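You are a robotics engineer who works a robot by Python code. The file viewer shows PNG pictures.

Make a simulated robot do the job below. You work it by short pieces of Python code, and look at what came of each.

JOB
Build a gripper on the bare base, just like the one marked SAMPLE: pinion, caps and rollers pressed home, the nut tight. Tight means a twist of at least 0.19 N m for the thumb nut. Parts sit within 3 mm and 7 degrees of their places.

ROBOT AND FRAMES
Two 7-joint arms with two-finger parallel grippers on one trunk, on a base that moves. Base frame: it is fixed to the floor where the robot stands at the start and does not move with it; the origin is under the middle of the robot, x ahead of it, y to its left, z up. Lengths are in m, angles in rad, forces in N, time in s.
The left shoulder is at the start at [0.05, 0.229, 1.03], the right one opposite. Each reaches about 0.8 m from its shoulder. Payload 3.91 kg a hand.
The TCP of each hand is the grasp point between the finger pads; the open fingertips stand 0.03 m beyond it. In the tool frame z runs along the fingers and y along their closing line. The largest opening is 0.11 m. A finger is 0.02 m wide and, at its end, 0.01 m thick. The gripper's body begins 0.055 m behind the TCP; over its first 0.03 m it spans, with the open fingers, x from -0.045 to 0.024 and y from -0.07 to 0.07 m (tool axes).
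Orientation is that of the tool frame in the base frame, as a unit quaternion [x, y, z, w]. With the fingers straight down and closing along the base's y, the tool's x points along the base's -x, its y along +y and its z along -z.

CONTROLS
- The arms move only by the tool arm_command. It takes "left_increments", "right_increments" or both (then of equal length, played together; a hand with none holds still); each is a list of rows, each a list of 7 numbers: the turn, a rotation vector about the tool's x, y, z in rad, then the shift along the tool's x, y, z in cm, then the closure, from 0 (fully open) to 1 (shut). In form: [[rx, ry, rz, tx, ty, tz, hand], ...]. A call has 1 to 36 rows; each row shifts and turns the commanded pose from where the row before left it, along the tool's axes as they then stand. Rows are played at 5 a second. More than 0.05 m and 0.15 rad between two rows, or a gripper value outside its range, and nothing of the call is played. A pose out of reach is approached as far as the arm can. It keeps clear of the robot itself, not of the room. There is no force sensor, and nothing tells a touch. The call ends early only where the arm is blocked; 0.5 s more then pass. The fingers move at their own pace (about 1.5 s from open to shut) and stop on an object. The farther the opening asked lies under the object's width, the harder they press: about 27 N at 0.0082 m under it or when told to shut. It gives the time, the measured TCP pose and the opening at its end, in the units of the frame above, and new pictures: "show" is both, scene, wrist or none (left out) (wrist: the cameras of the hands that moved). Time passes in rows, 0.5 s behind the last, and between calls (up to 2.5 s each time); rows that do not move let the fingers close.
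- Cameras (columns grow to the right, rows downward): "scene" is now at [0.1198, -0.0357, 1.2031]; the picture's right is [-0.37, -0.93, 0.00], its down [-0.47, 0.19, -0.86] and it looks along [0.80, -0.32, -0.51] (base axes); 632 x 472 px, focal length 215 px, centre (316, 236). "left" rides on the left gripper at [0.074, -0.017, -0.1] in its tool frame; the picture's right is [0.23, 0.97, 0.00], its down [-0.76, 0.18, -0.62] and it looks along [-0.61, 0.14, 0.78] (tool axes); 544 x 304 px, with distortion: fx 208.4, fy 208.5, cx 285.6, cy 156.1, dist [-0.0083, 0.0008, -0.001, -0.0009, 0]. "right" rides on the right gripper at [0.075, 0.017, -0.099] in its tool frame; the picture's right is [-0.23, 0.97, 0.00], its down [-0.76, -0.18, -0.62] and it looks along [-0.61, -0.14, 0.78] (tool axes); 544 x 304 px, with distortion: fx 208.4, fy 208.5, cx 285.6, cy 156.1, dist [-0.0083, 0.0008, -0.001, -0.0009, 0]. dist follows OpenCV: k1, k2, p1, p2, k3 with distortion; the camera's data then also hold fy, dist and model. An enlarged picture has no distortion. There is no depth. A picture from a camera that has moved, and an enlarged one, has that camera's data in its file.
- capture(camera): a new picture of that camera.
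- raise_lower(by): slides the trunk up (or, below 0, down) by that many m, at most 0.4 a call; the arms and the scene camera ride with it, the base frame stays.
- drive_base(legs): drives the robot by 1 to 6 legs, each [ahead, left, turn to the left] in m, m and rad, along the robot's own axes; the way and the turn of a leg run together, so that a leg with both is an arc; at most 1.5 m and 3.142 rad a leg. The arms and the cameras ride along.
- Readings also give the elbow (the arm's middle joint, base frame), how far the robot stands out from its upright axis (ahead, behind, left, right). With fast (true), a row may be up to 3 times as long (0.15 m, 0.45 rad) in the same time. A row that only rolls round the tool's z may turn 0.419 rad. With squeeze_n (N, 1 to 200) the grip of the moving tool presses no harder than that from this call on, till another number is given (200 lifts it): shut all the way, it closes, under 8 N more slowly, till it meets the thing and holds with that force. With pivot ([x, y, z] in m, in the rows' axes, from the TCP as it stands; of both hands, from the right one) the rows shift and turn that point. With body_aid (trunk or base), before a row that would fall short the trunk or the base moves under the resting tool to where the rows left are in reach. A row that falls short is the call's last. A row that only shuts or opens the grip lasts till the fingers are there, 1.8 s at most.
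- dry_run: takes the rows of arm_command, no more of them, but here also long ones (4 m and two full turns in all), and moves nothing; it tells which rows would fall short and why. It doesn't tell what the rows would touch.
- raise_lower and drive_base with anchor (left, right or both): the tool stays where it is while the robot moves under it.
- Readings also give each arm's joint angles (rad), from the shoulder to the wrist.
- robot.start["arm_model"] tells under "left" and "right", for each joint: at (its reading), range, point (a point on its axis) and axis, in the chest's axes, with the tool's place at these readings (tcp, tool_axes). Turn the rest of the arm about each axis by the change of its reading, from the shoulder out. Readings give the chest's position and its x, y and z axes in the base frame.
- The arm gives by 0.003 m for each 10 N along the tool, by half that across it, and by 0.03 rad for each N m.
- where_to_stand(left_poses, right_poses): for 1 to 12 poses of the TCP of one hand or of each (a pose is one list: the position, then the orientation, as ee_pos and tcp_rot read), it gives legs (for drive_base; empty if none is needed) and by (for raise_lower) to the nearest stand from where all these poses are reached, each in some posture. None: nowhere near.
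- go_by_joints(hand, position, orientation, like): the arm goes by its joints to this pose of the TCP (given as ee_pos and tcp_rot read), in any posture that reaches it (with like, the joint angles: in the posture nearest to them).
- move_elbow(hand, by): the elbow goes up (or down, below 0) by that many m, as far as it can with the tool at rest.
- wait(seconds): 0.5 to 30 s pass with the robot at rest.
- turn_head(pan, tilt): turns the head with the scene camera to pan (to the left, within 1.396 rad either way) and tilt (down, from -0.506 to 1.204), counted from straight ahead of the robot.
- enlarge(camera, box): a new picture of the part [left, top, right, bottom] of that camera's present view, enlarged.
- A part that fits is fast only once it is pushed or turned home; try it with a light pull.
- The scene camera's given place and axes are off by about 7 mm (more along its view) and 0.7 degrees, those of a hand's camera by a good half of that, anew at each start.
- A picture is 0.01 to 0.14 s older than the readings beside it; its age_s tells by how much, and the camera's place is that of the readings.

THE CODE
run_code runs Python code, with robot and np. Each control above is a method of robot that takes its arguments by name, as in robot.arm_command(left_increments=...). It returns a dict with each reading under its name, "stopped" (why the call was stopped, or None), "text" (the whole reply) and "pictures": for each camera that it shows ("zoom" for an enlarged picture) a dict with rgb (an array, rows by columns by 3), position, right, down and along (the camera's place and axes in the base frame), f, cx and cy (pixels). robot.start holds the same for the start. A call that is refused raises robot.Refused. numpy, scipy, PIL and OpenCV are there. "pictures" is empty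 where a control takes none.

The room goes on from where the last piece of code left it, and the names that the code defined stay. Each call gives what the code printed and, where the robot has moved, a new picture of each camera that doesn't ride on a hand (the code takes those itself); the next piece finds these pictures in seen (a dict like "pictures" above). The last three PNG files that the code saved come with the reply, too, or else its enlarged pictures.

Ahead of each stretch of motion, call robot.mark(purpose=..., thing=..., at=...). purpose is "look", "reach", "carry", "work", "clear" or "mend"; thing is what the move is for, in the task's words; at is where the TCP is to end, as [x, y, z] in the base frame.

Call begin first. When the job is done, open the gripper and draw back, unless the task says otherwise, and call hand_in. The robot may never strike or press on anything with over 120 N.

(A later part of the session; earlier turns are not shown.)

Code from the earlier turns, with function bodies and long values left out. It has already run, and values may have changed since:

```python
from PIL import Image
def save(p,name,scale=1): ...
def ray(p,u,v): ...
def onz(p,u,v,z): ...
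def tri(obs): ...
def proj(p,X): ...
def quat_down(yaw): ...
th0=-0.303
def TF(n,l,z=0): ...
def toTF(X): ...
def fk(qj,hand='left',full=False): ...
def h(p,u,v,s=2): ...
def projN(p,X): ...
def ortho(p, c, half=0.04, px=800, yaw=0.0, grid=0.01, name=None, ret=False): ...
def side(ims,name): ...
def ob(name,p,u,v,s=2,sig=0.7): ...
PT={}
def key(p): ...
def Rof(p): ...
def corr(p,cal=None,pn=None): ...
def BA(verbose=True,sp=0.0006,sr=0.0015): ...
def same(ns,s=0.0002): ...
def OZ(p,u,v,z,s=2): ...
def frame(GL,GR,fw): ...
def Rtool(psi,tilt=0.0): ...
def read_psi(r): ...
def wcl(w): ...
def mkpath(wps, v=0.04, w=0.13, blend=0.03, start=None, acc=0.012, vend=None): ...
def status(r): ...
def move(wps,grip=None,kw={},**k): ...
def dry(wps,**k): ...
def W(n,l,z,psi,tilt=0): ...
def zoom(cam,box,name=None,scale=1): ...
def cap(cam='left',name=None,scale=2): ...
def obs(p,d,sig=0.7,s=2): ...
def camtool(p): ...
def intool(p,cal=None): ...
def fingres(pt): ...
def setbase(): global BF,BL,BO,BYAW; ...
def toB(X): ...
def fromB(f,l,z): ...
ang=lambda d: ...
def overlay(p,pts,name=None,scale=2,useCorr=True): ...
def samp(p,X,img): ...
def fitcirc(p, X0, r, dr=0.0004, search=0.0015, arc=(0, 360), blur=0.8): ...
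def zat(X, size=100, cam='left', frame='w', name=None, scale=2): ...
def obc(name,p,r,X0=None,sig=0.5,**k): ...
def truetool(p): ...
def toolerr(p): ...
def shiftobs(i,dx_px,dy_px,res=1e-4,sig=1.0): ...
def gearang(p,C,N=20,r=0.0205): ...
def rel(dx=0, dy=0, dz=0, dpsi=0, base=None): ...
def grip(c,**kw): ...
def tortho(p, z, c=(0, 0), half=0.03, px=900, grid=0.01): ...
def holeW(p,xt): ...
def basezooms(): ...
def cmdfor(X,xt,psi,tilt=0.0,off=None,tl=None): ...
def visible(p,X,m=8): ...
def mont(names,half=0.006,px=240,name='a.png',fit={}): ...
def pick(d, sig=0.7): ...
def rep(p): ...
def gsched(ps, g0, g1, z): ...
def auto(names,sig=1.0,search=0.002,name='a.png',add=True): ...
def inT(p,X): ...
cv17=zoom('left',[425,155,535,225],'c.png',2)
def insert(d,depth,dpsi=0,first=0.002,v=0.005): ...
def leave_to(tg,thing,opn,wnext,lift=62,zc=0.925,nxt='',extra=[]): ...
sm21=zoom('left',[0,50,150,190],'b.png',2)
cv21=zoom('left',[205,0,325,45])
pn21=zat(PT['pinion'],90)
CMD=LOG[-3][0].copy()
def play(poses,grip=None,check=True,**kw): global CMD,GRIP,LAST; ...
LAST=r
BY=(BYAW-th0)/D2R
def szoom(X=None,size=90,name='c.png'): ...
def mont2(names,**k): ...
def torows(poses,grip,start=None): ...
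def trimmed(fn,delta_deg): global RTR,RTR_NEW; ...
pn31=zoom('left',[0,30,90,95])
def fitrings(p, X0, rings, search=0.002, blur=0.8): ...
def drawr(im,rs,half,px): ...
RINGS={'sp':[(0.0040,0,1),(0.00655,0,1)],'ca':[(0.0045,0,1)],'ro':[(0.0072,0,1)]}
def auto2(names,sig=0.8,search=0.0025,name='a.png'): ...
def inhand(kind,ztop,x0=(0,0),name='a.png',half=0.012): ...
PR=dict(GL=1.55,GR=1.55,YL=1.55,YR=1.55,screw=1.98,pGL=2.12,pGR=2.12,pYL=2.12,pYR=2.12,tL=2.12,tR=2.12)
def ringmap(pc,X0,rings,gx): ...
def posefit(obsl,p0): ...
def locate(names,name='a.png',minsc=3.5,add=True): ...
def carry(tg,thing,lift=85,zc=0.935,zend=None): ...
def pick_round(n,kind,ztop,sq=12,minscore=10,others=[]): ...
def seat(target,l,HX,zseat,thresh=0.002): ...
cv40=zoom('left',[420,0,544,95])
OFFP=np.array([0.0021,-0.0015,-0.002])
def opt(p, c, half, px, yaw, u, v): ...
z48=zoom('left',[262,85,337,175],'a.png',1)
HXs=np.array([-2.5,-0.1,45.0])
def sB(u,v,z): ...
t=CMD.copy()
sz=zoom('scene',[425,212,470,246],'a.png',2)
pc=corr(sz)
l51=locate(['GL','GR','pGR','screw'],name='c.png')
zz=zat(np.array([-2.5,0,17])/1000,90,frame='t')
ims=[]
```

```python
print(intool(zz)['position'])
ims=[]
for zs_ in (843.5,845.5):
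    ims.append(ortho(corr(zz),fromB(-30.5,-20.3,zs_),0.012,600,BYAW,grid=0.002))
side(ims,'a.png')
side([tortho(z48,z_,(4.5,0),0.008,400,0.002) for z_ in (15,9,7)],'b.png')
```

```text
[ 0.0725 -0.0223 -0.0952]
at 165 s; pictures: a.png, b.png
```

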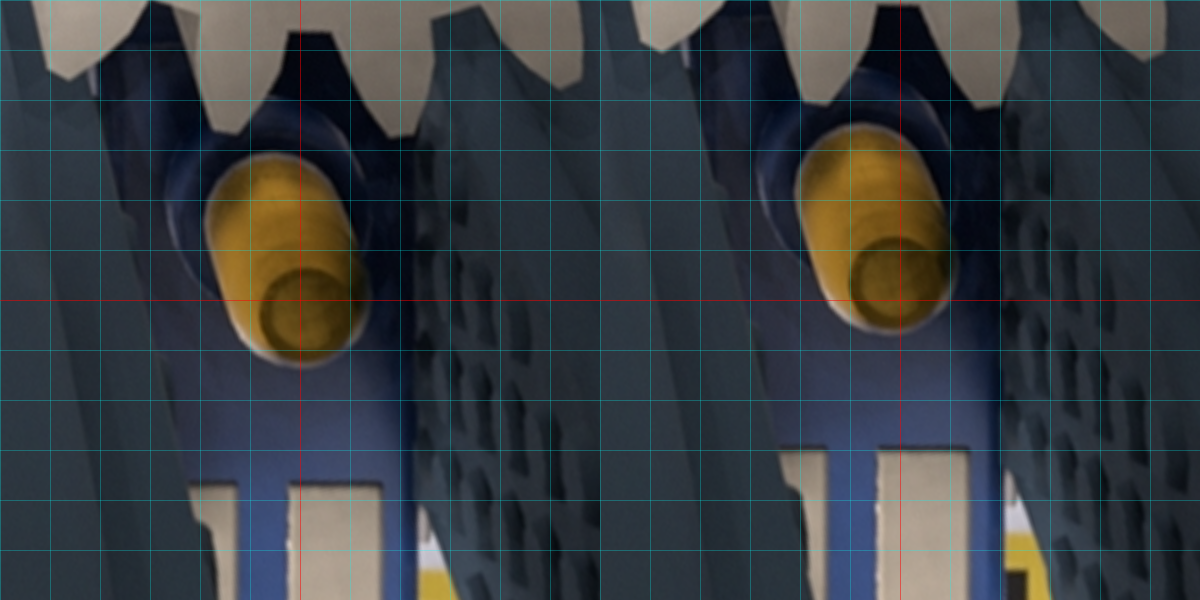

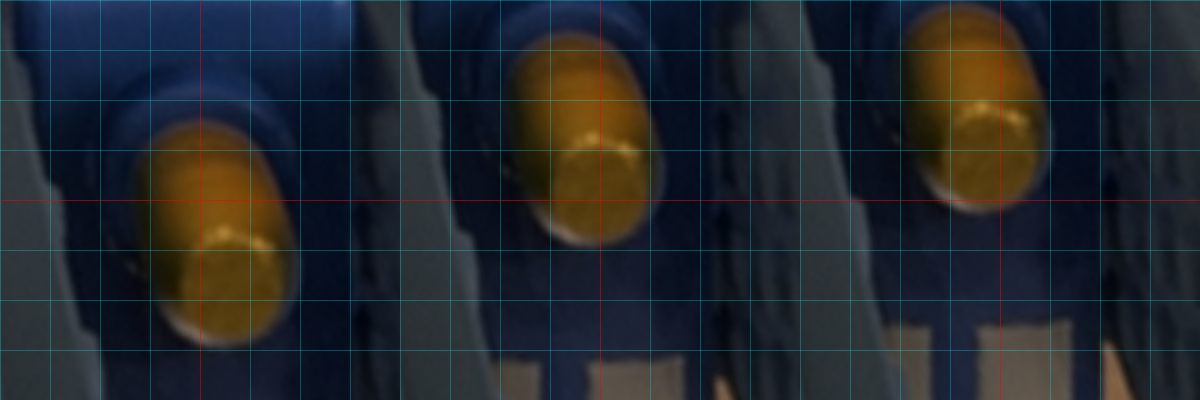

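```python
PT['shaft']=fromB(-30.5,-20.3,844.4); PR['shaft']=1.9
tg=cmdfor(PT['pinion'],[1,0,46],10.1,off=OFFP); print(tg)
leave_to(tg,'servo',0.021,0.036,lift=75,zc=0.93,nxt='pinion')
g52=cap('left','a.png')
z52=zat(PT['pinion'],90)
print(inT(z52,PT['pinion']))
side([tortho(z52,47.8,(1,0),0.016,640,0.004),tortho(z52,46,(1,0),0.016,640,0.004)],'b.png')
szoom(fromB(-10,-10,840),70)
```

```text
[ 0.8975 -0.0483  0.8702 10.1     0.    ]
t 165.5 stopped None | pos [0.568, -0.5284, 0.8498] err mm [ 2.9 -2.7 -2.1] rot deg [-0.13 -0.1   0.35] w 0.0212 
  q [1.553, 0.429, -1.503, 1.452, -1.597, 1.628, 2.054] elbowTF [ 0.816 -0.057  1.022] chest [0.3458, -0.0542, 1.0279]
22 rows: every row is in reach
t 170.4 stopped None | pos [0.8996, -0.0512, 0.8666] err mm [ 2.1 -2.9 -3.6] rot deg [ 0.23 -0.01 -0.19] w 0.0362 
  q [1.408, 2.374, -1.405, 2.169, -1.445, 1.553, 0.993] elbowTF [0.656 0.428 1.063] chest [0.3459, -0.0544, 1.0243]
[ 1.9561 -0.6264 46.1664]
at 170 s; pictures: scene, a.png, b.png, c.png
```

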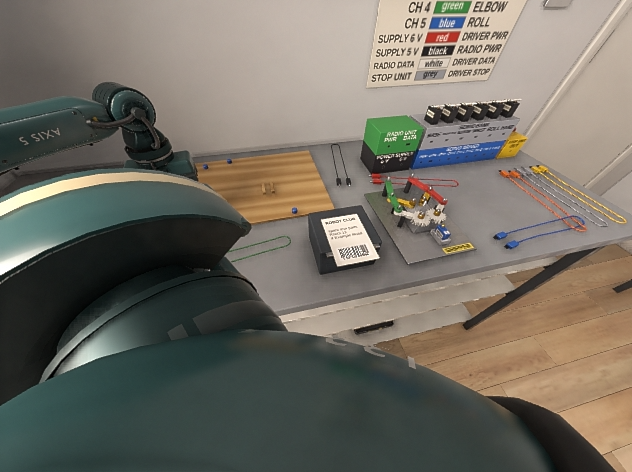

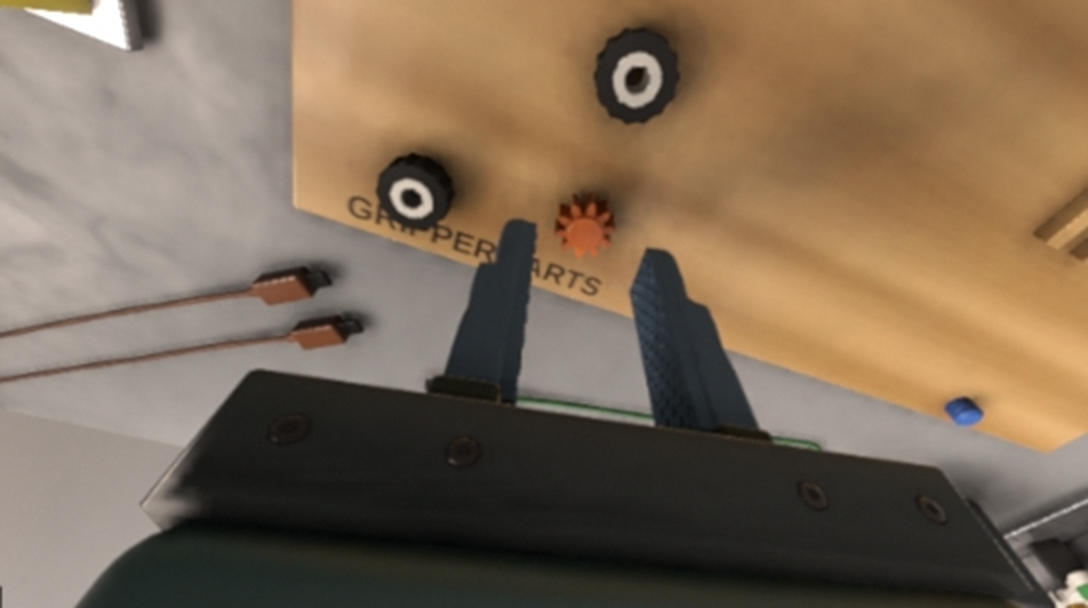

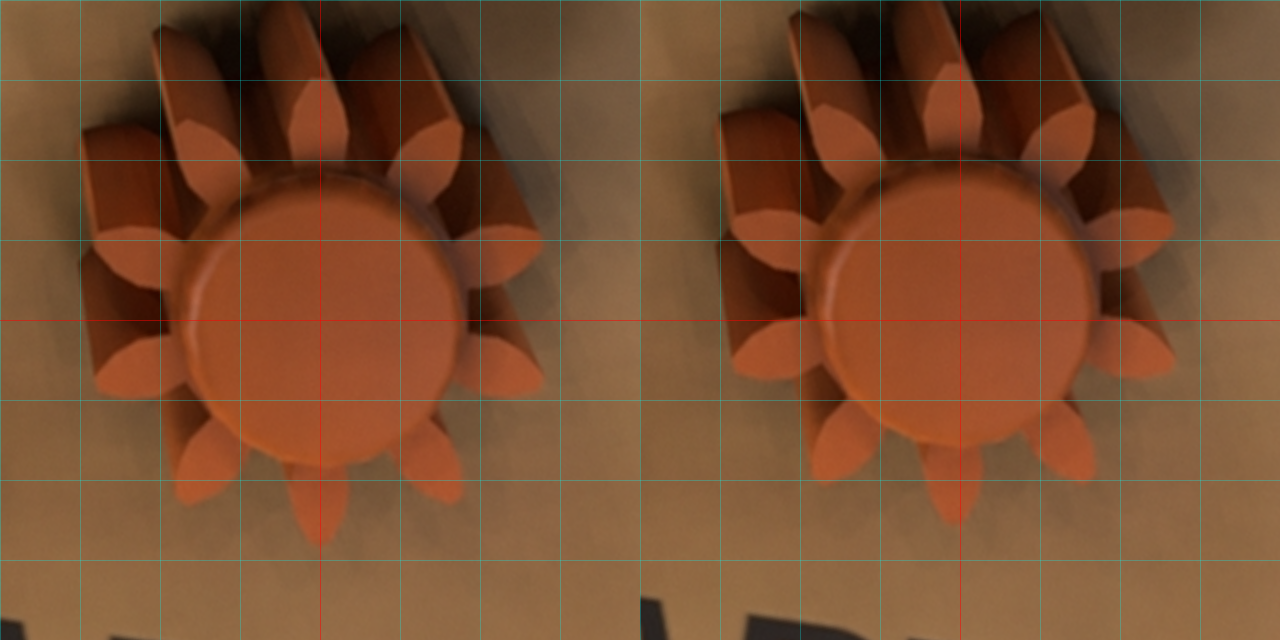

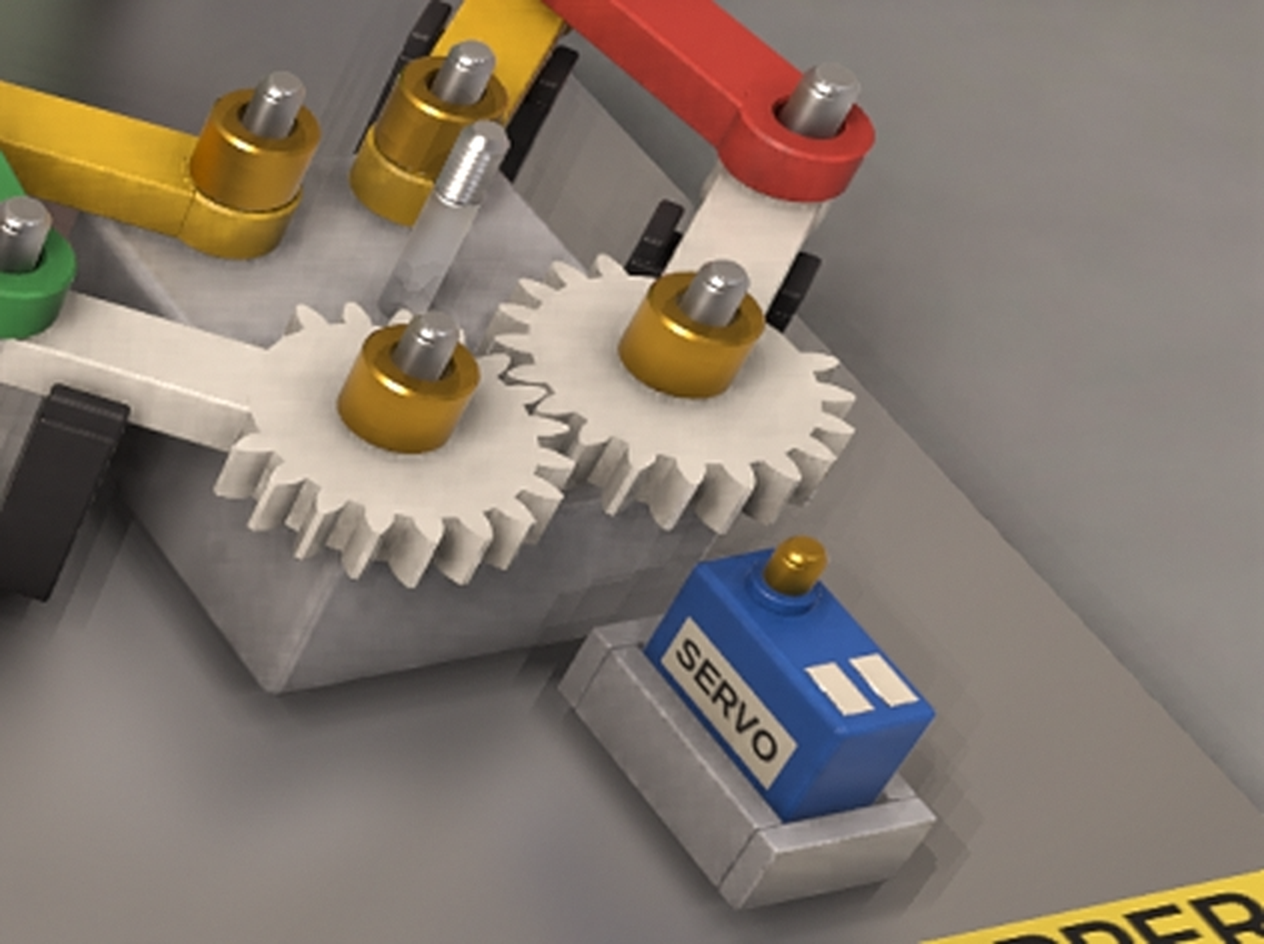

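```python
move([rel(0.4,0,-27.2)],v=0.012,acc=0.005,vend=0.004)
grip(1.0,squeeze_n=200)
z53=zat(np.array([1,0,20])/1000,90,frame='t',name='a.png')
side([tortho(z53,20.7,(1,0),0.016,640,0.004),tortho(z53,32.5,(1,0),0.016,640,0.004)],'b.png')
```

```text
t 171.7 stopped None | pos [0.8995, -0.0503, 0.8402] err mm [ 1.6 -2.  -2.8] rot deg [ 0.23 -0.01 -0.19] w 0.0362 
  q [1.403, 2.367, -1.501, 2.175, -1.499, 1.47, 0.997] elbowTF [0.66  0.426 1.062] chest [0.3459, -0.0543, 1.0243]
t 172.5 stopped None | pos [0.8995, -0.0502, 0.8402] err mm [ 1.6 -1.9 -2.8] rot deg [ 0.23 -0.01 -0.19] w 0.0213 
  q [1.403, 2.367, -1.501, 2.175, -1.499, 1.468, 0.997] elbowTF [0.66  0.426 1.062] chest [0.3459, -0.0543, 1.0243]
at 173 s; pictures: scene, a.png, b.png
```

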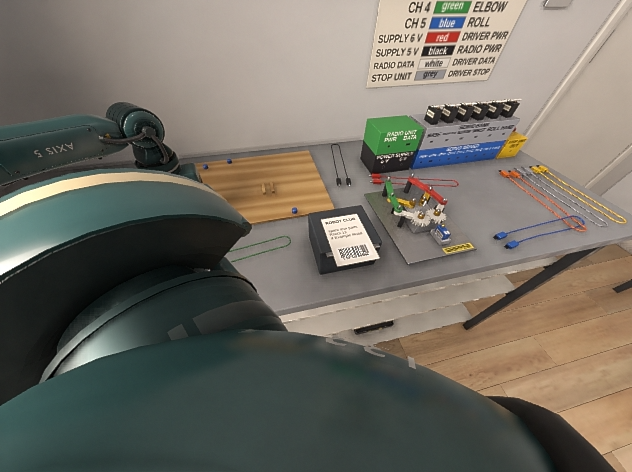

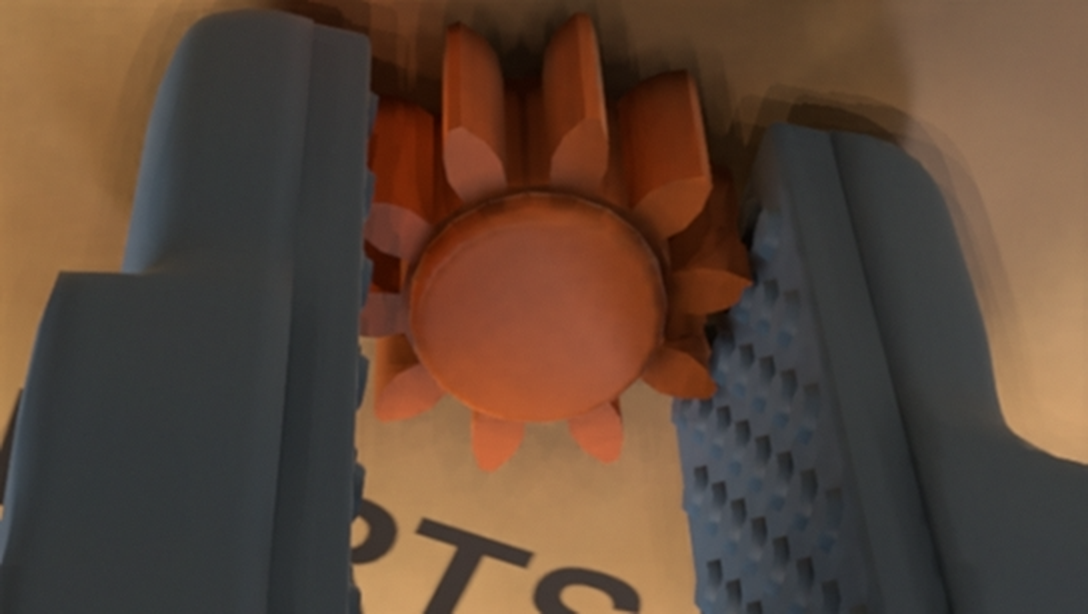

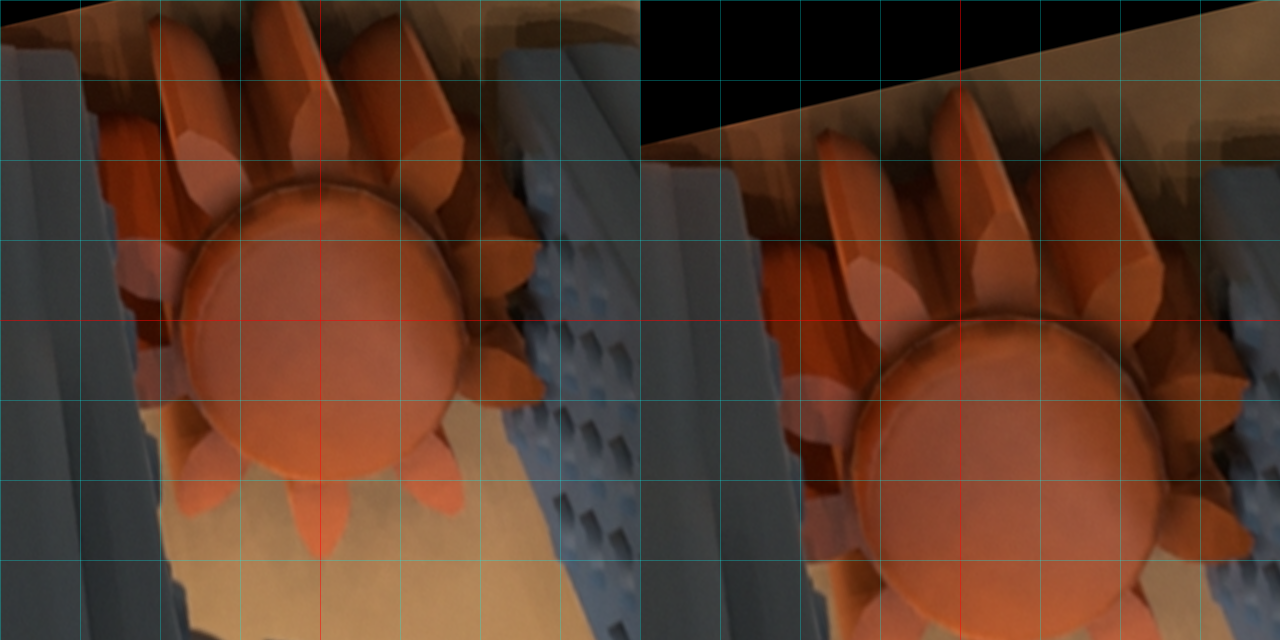

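```python
HXp=np.array([0.85,0.0,32.5])
OFFB=np.array([0.0019,-0.0026,-0.0011])
tg=cmdfor(fromB(-30.5,-20.3,850.0),HXp,BY-0.4)
carry(tg,'pinion',lift=85,zc=0.935,zend=0.871)
l54=locate(['GL','GR','YL','YR','screw','pGL','pGR'],name='a.png')
print(toB(holeW(l54,HXp)))
z54=zat(np.array([8,0,26])/1000,100,frame='t',name='b.png')
sz=szoom(fromB(-28,-20,848),44,'c.png')
```

```text
t 177.4 stopped None | pos [0.5695, -0.5303, 0.8845] err mm [ 0.9 -2.8  0.9] rot deg [ 0.   -0.    0.21] w 0.0213 
  q [1.587, 0.426, -1.447, 1.433, -1.574, 1.702, 2.037] elbowTF [ 0.818 -0.059  1.035] chest [0.3473, -0.0538, 1.0263]
used ['GL', 'screw', 'pGR'] of 4 res [1.2 1.1 0.3]
toolerr [ 1.38 -2.07 -0.21] [-0.19 -0.13  0.22] PN [ 0.37 -0.22  0.68 -0.7  -0.73 -0.69]
[-31.0838 -20.0857 850.889 ]
at 177 s; pictures: scene, a.png, b.png, c.png
```

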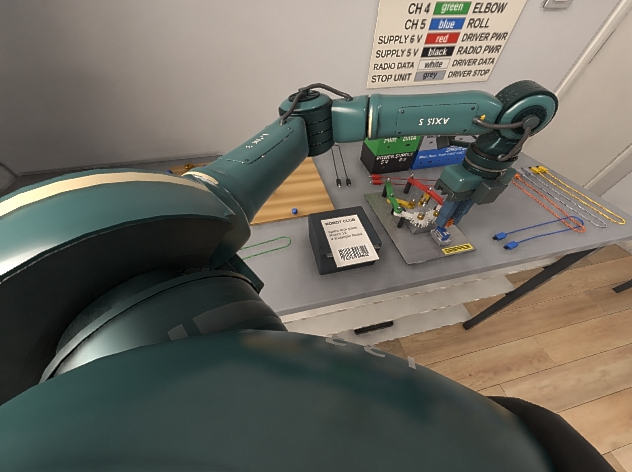

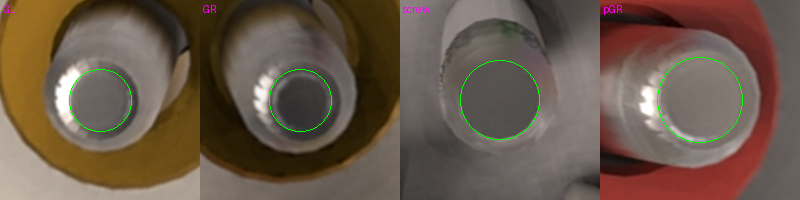

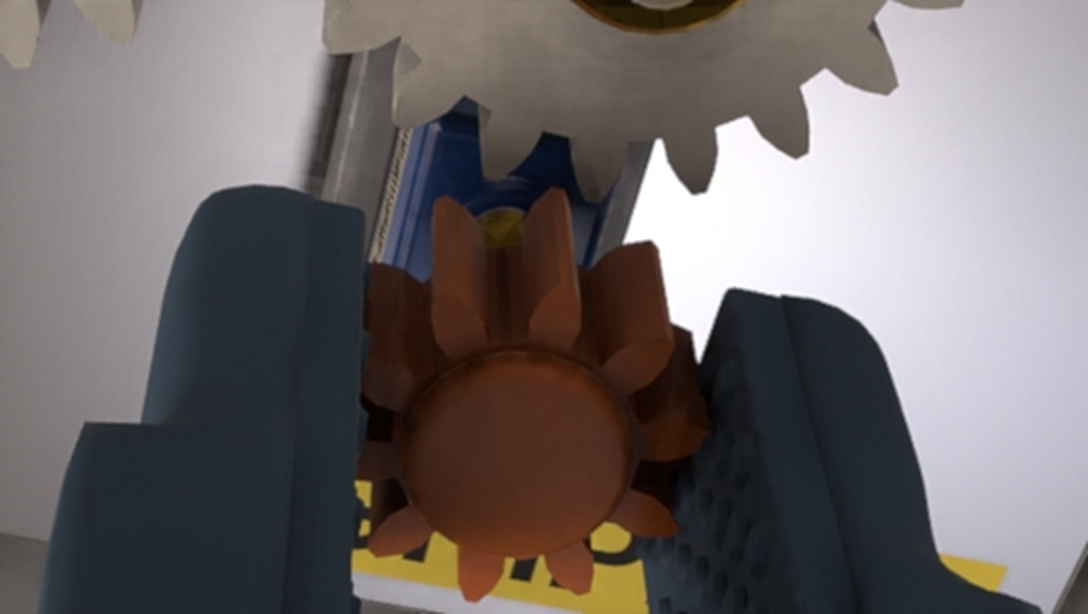

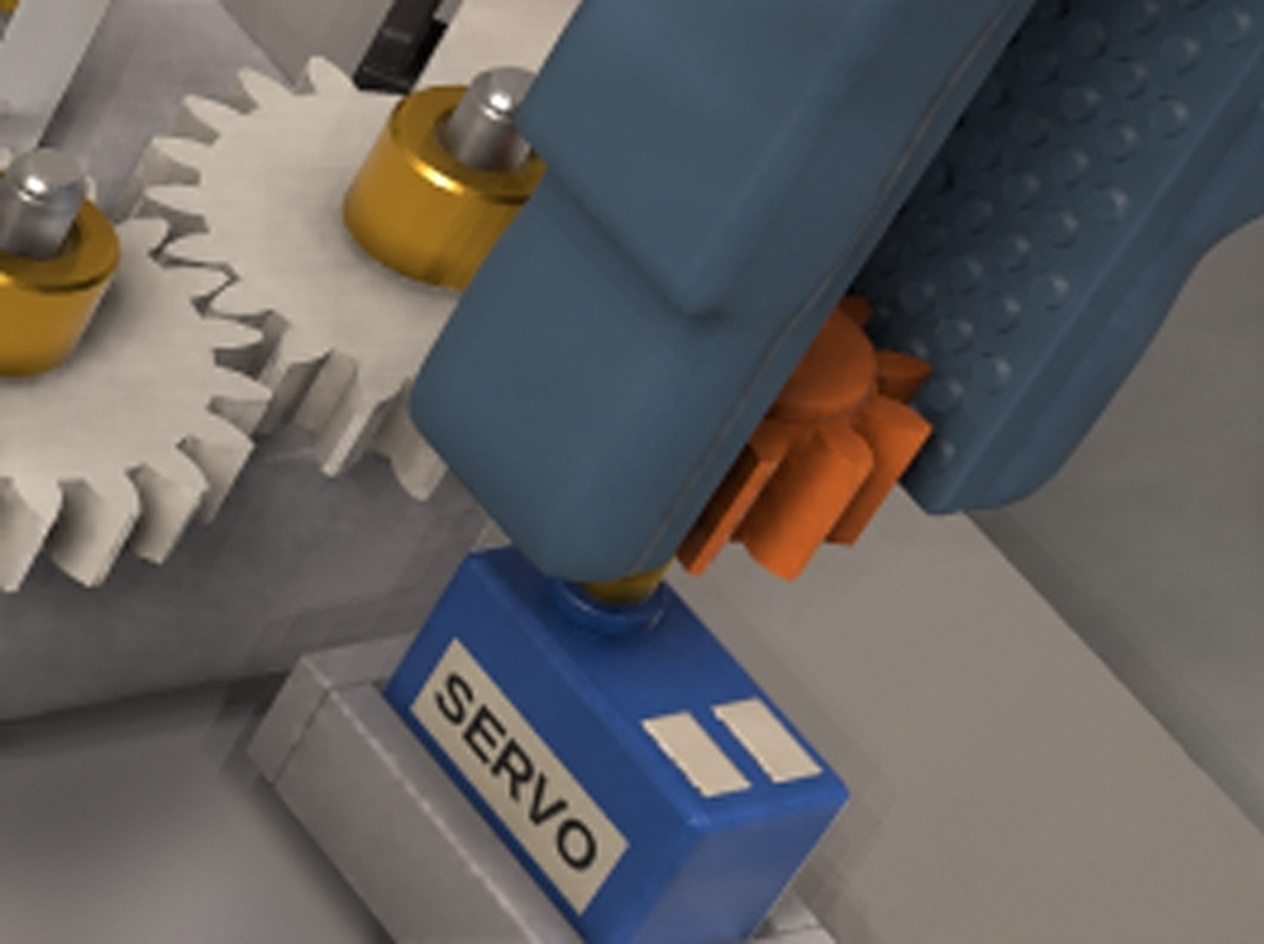

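```python
pc=corr(sz)
print([sB(u,v,836.4)[:2] for (u,v) in [(706,796),(821,771),(642,720),(760,699)]], sB(609,596,838.2))
ims=[ortho(corr(z54),fromB(-30.5,-20.3,z_),0.014,560,BYAW,grid=0.002) for z_ in (838.2,846.4)]
ims.append(ortho(corr(z54),fromB(-30.5,-20.3,850.9),0.014,560,BYAW,grid=0.002))
side(ims,'a.png')
```

```text
[array([-50.61, -15.22]), array([-50.44, -25.29]), array([-42.65, -15.29]), array([-42.87, -25.44])] [-31.91 -19.   838.2 ]
at 177 s; pictures: a.png
```

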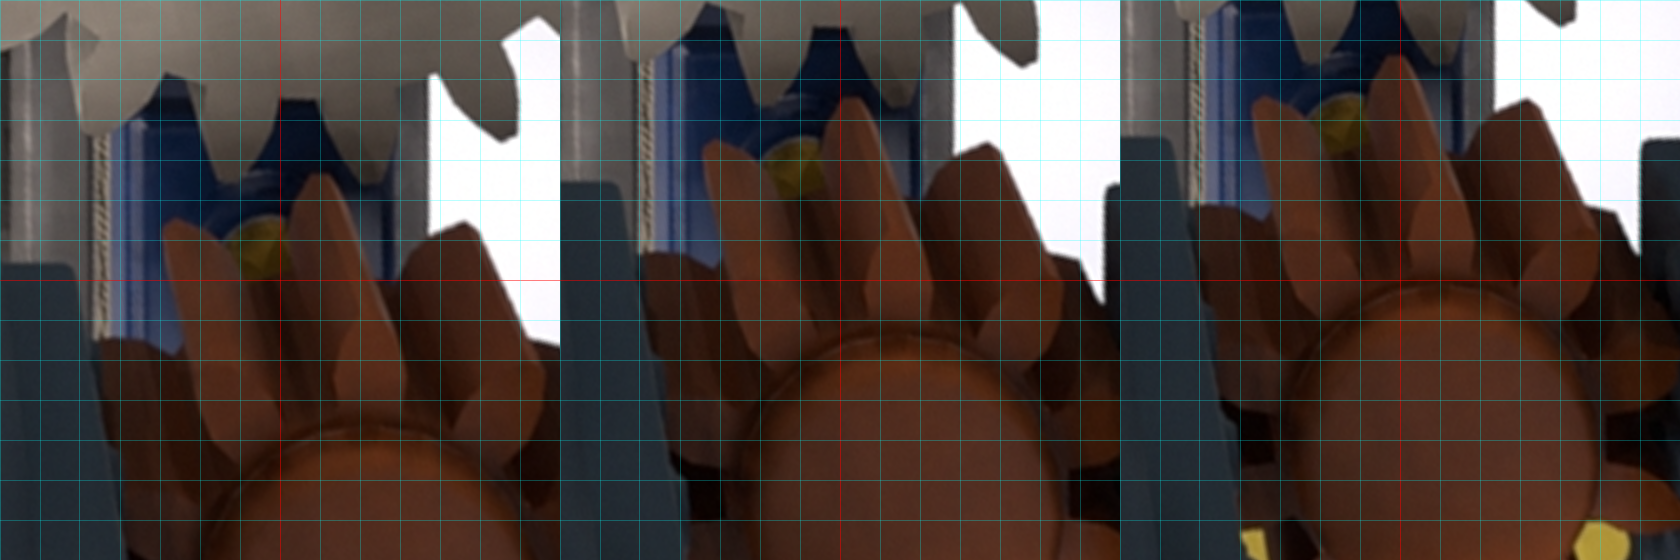

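```python
insert((BF*0.0008+BL*0.0001)[:2],0.0125,first=0.002,v=0.003)
l55=locate(['GL','GR','screw','pGR'],name='a.png')
print(toB(holeW(l55,HXp)))
z55=zat(np.array([4,0,24])/1000,100,frame='t')
side([tortho(z55,20.7,(1,0),0.016,640,0.004),tortho(z55,24.5,(5,0),0.016,640,0.004)],'b.png')
sz=szoom(fromB(-28,-20,842),44,'c.png')
```

```text
t 179.2 stopped None | pos [0.5714, -0.5301, 0.8705] err mm [ 2.  -2.5 -0.6] rot deg [ 0.   -0.    0.21] w 0.0213 
  q [1.566, 0.431, -1.457, 1.436, -1.59, 1.682, 2.035] elbowTF [ 0.811 -0.058  1.028] chest [0.3472, -0.0537, 1.0263]
used ['GL', 'screw', 'pGR'] of 4 res [0.4 0.1 0.3]
toolerr [ 1.83 -1.9  -0.04] [-0.17  0.02  0.02] PN [ 0.76 -0.26 -0.24 -0.95 -0.45 -1.95]
[-29.9815 -19.7078 838.5627]
at 179 s; pictures: scene, a.png, b.png, c.png
```

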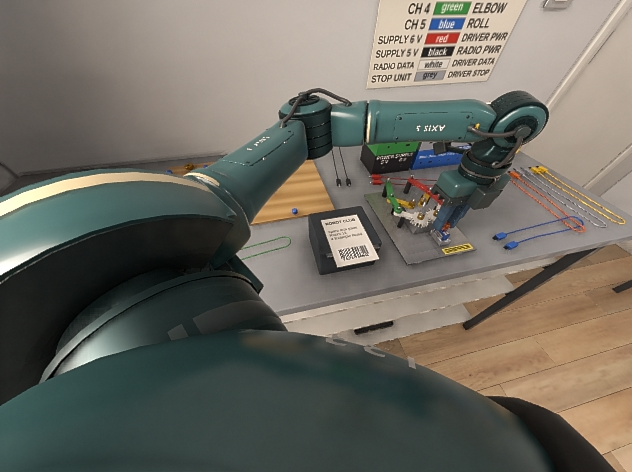

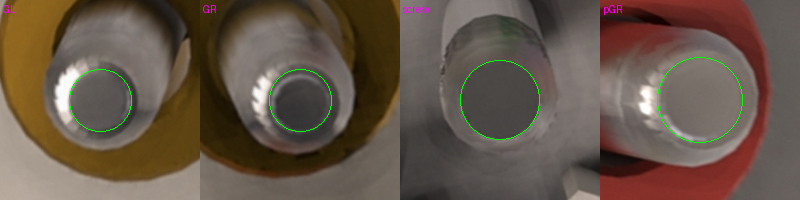

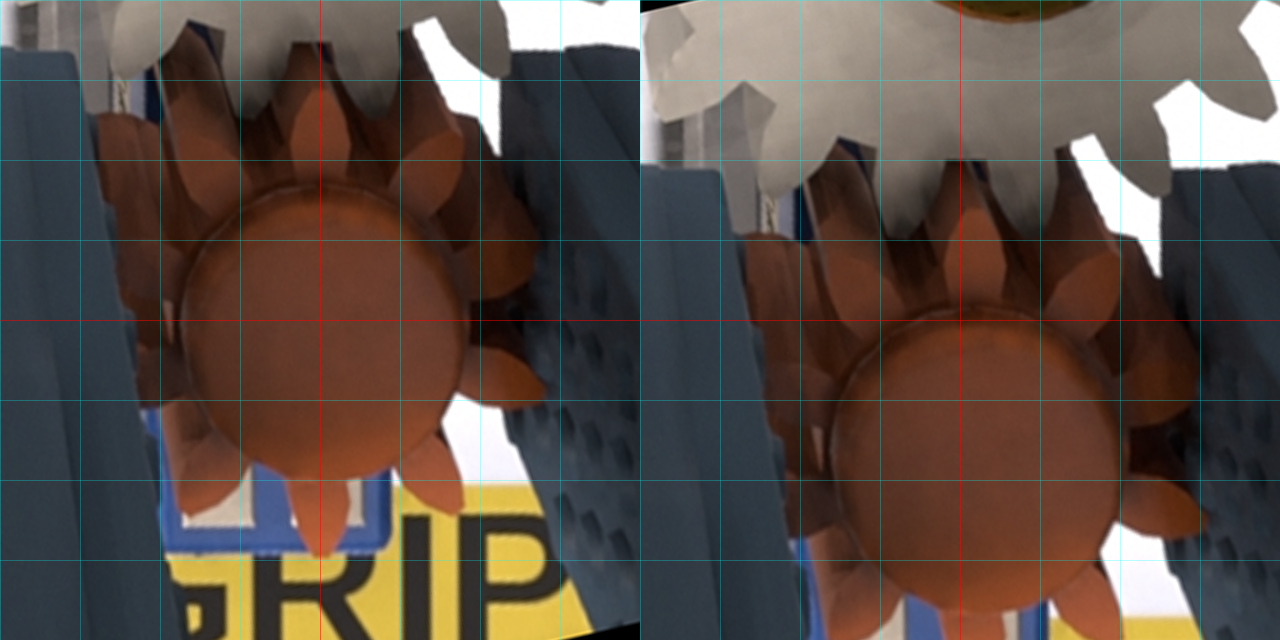

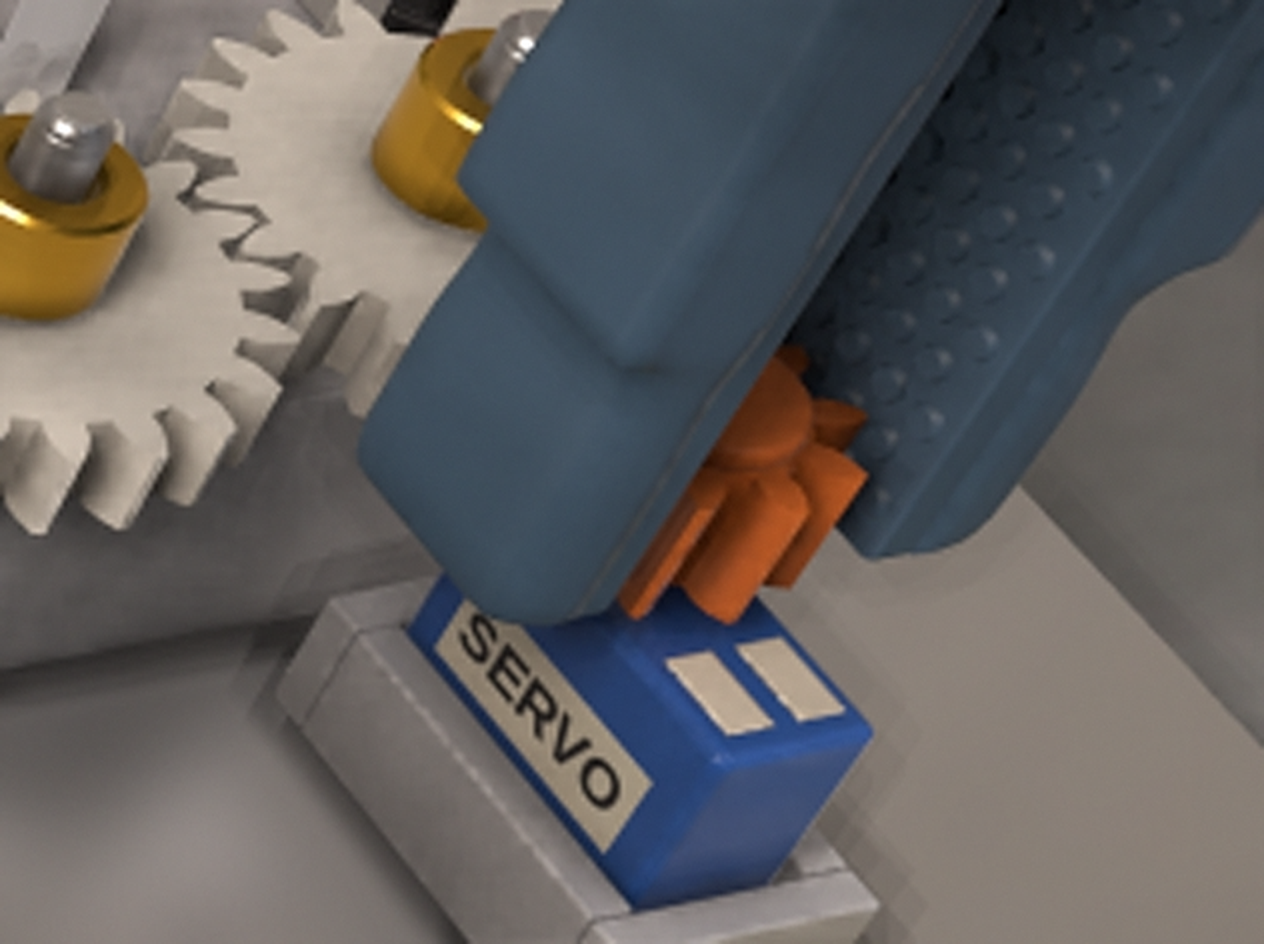

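```python
C0=CMD.copy()
robot.mark(purpose='work',thing='pinion',at=[float(x) for x in LAST['left']['ee_pos']] if 'left' in LAST and isinstance(LAST['left'],dict) else [float(CMD[0]),float(CMD[1]),float(CMD[2])])
t=CMD.copy(); t[:3]+=-BF*0.0003-BL*0.0003; t[2]-=0.010
move([t],v=0.0025,acc=0.0015,vend=0.0015)
l56=locate(['GL','GR','screw','pGR'],name='a.png')
print(toB(holeW(l56,HXp)))
z56=zat(np.array([4,0,24])/1000,100,frame='t')
side([tortho(z56,20.7,(1,0),0.016,640,0.004),tortho(z56,24.5,(5,0),0.016,640,0.004)],'b.png')
sz=szoom(fromB(-28,-20,842),44,'c.png')
```

```text
t 180.2 stopped None | pos [0.5713, -0.5302, 0.8702] err mm [ 2.3 -2.4  9.1] rot deg [-0.34  0.05  0.21] w 0.0213 
  q [1.562, 0.431, -1.456, 1.436, -1.595, 1.677, 2.033] elbowTF [ 0.818 -0.057  1.026] chest [0.3481, -0.0543, 1.0272]
used ['GL', 'GR', 'screw', 'pGR'] of 4 res [1.1 4.8 2.9 1.2]
toolerr [ 2.36 -1.87 10.48] [-0.78 -0.08  0.04] PN [ 0.55  0.55 -0.16 -6.18 -1.57 -2.75]
[-29.6311 -20.1512 839.0836]
at 180 s; pictures: scene, a.png, b.png, c.png
```

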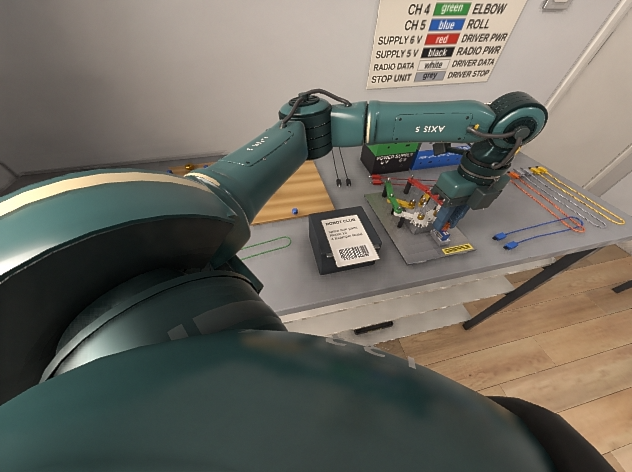

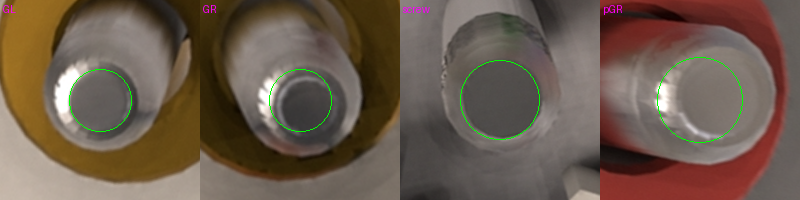

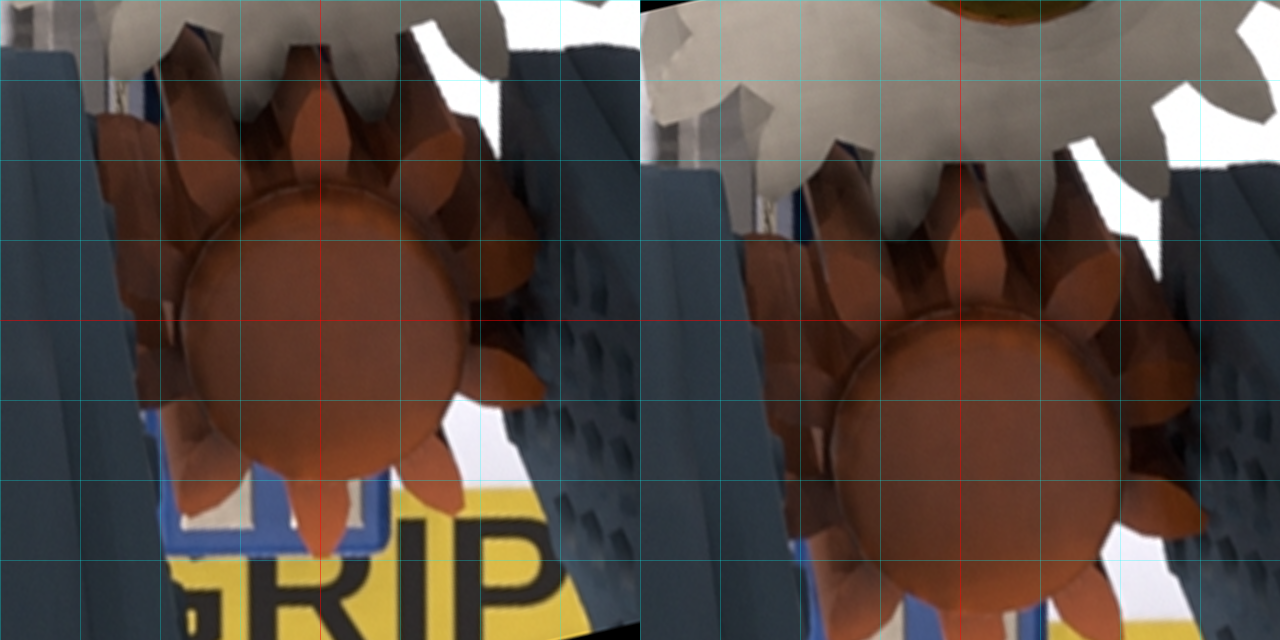

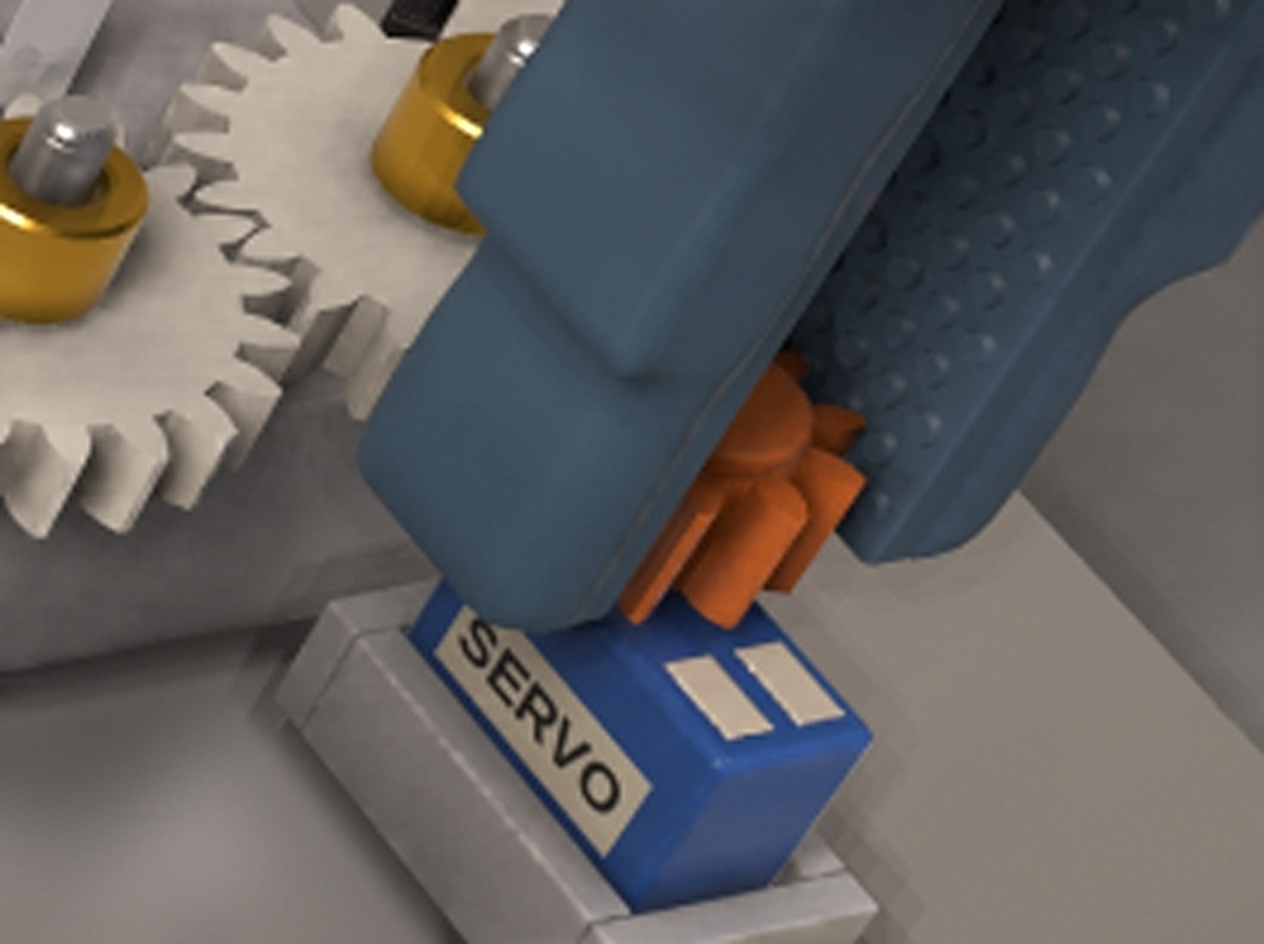

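```python
t=C0.copy(); t[:3]+=-BF*0.0003-BL*0.0003; t[2]+=0.003
move([t],v=0.004,acc=0.002,vend=0.0015)
z57=zat(np.array([4,0,24])/1000,100,frame='t')
side([tortho(z57,20.7,(1,0),0.016,640,0.004),tortho(z57,24.5,(5,0),0.016,640,0.004)],'b.png')
sz=szoom(fromB(-28,-20,842),44,'c.png')
```

```text
t 181.5 stopped None | pos [0.5722, -0.5314, 0.873] err mm [ 3.2 -3.6 -1.1] rot deg [0.13 0.1  0.21] w 0.0213 
  q [1.569, 0.429, -1.454, 1.435, -1.587, 1.686, 2.033] elbowTF [ 0.816 -0.059  1.028] chest [0.3472, -0.0545, 1.0262]
at 181 s; pictures: scene, b.png, c.png
```

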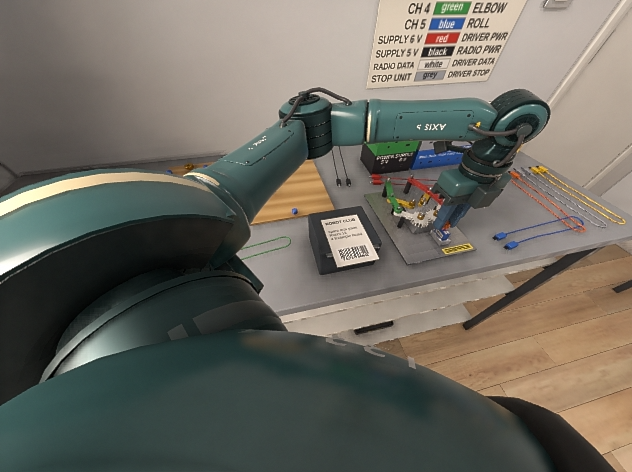

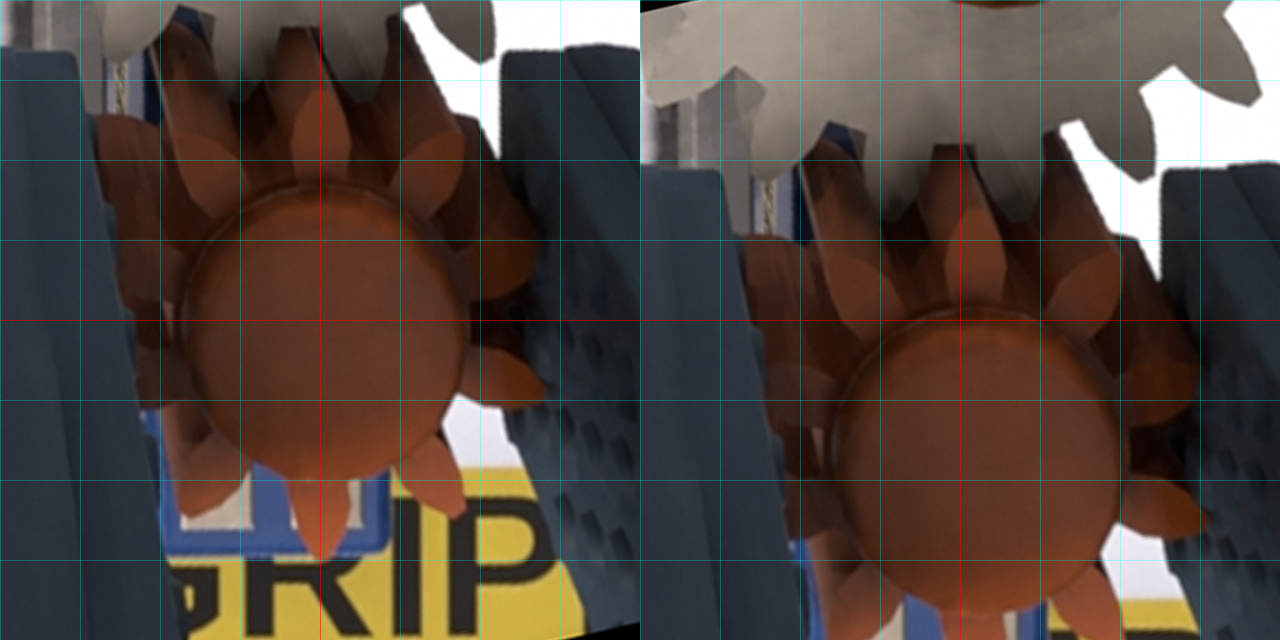

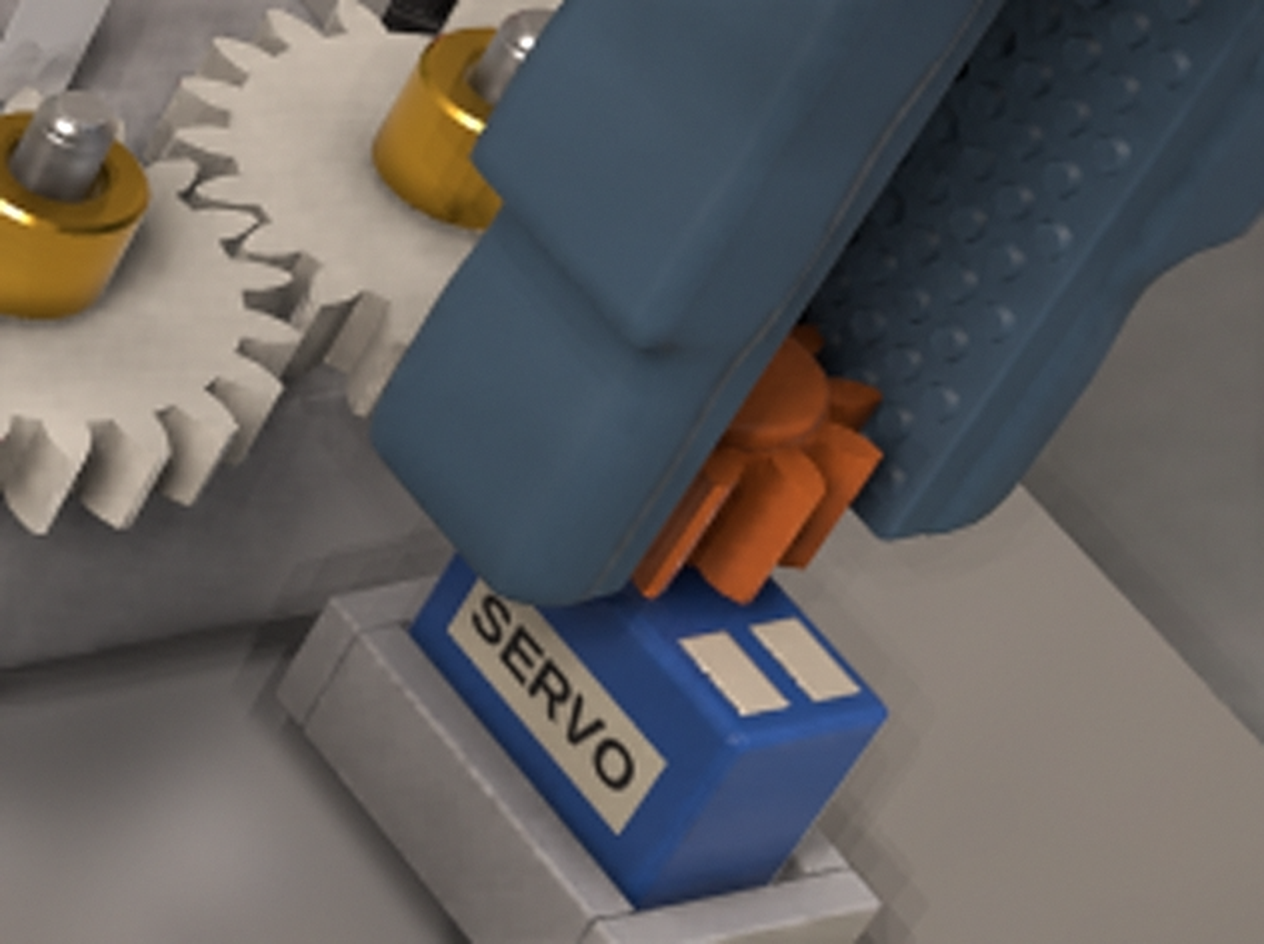

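```python
t=C0.copy(); t[:3]+=-BF*0.0004-BL*0.0003; t[2]-=0.001
move([t],v=0.002,acc=0.0015,vend=0.0015)
Xc=TF(1.0205,0.2875,0.8115)
ims=[]
for p in (cv17,cv21,cv40):
    print(toTF(corr(p)['position']),p['cmd'])
    ims.append(ortho(corr(p),Xc,0.045,600,th0,grid=0.01))
side(ims,'a.png')
side([Image.fromarray(p['rgb']) for p in (cv17,cv21,cv40)],'b.png')
```

```text
t 182.2 stopped None | pos [0.5713, -0.5297, 0.8702] err mm [ 2.3 -1.9  0.1] rot deg [ 0.   -0.    0.21] w 0.0213 
  q [1.566, 0.429, -1.456, 1.435, -1.592, 1.682, 2.035] elbowTF [ 0.817 -0.06   1.028] chest [0.3472, -0.0544, 1.0263]
[1.0004 0.0098 0.9625] [   1.0263   -0.2614    0.867  -158.1669    0.    ]
[1.0027 0.2739 0.9654] [  0.9679  -0.0062   0.8691 -23.8684   0.    ]
[1.0458 0.1523 0.9611] [   1.1169   -0.1596    0.8682 -176.        0.    ]
at 182 s; pictures: scene, a.png, b.png
```

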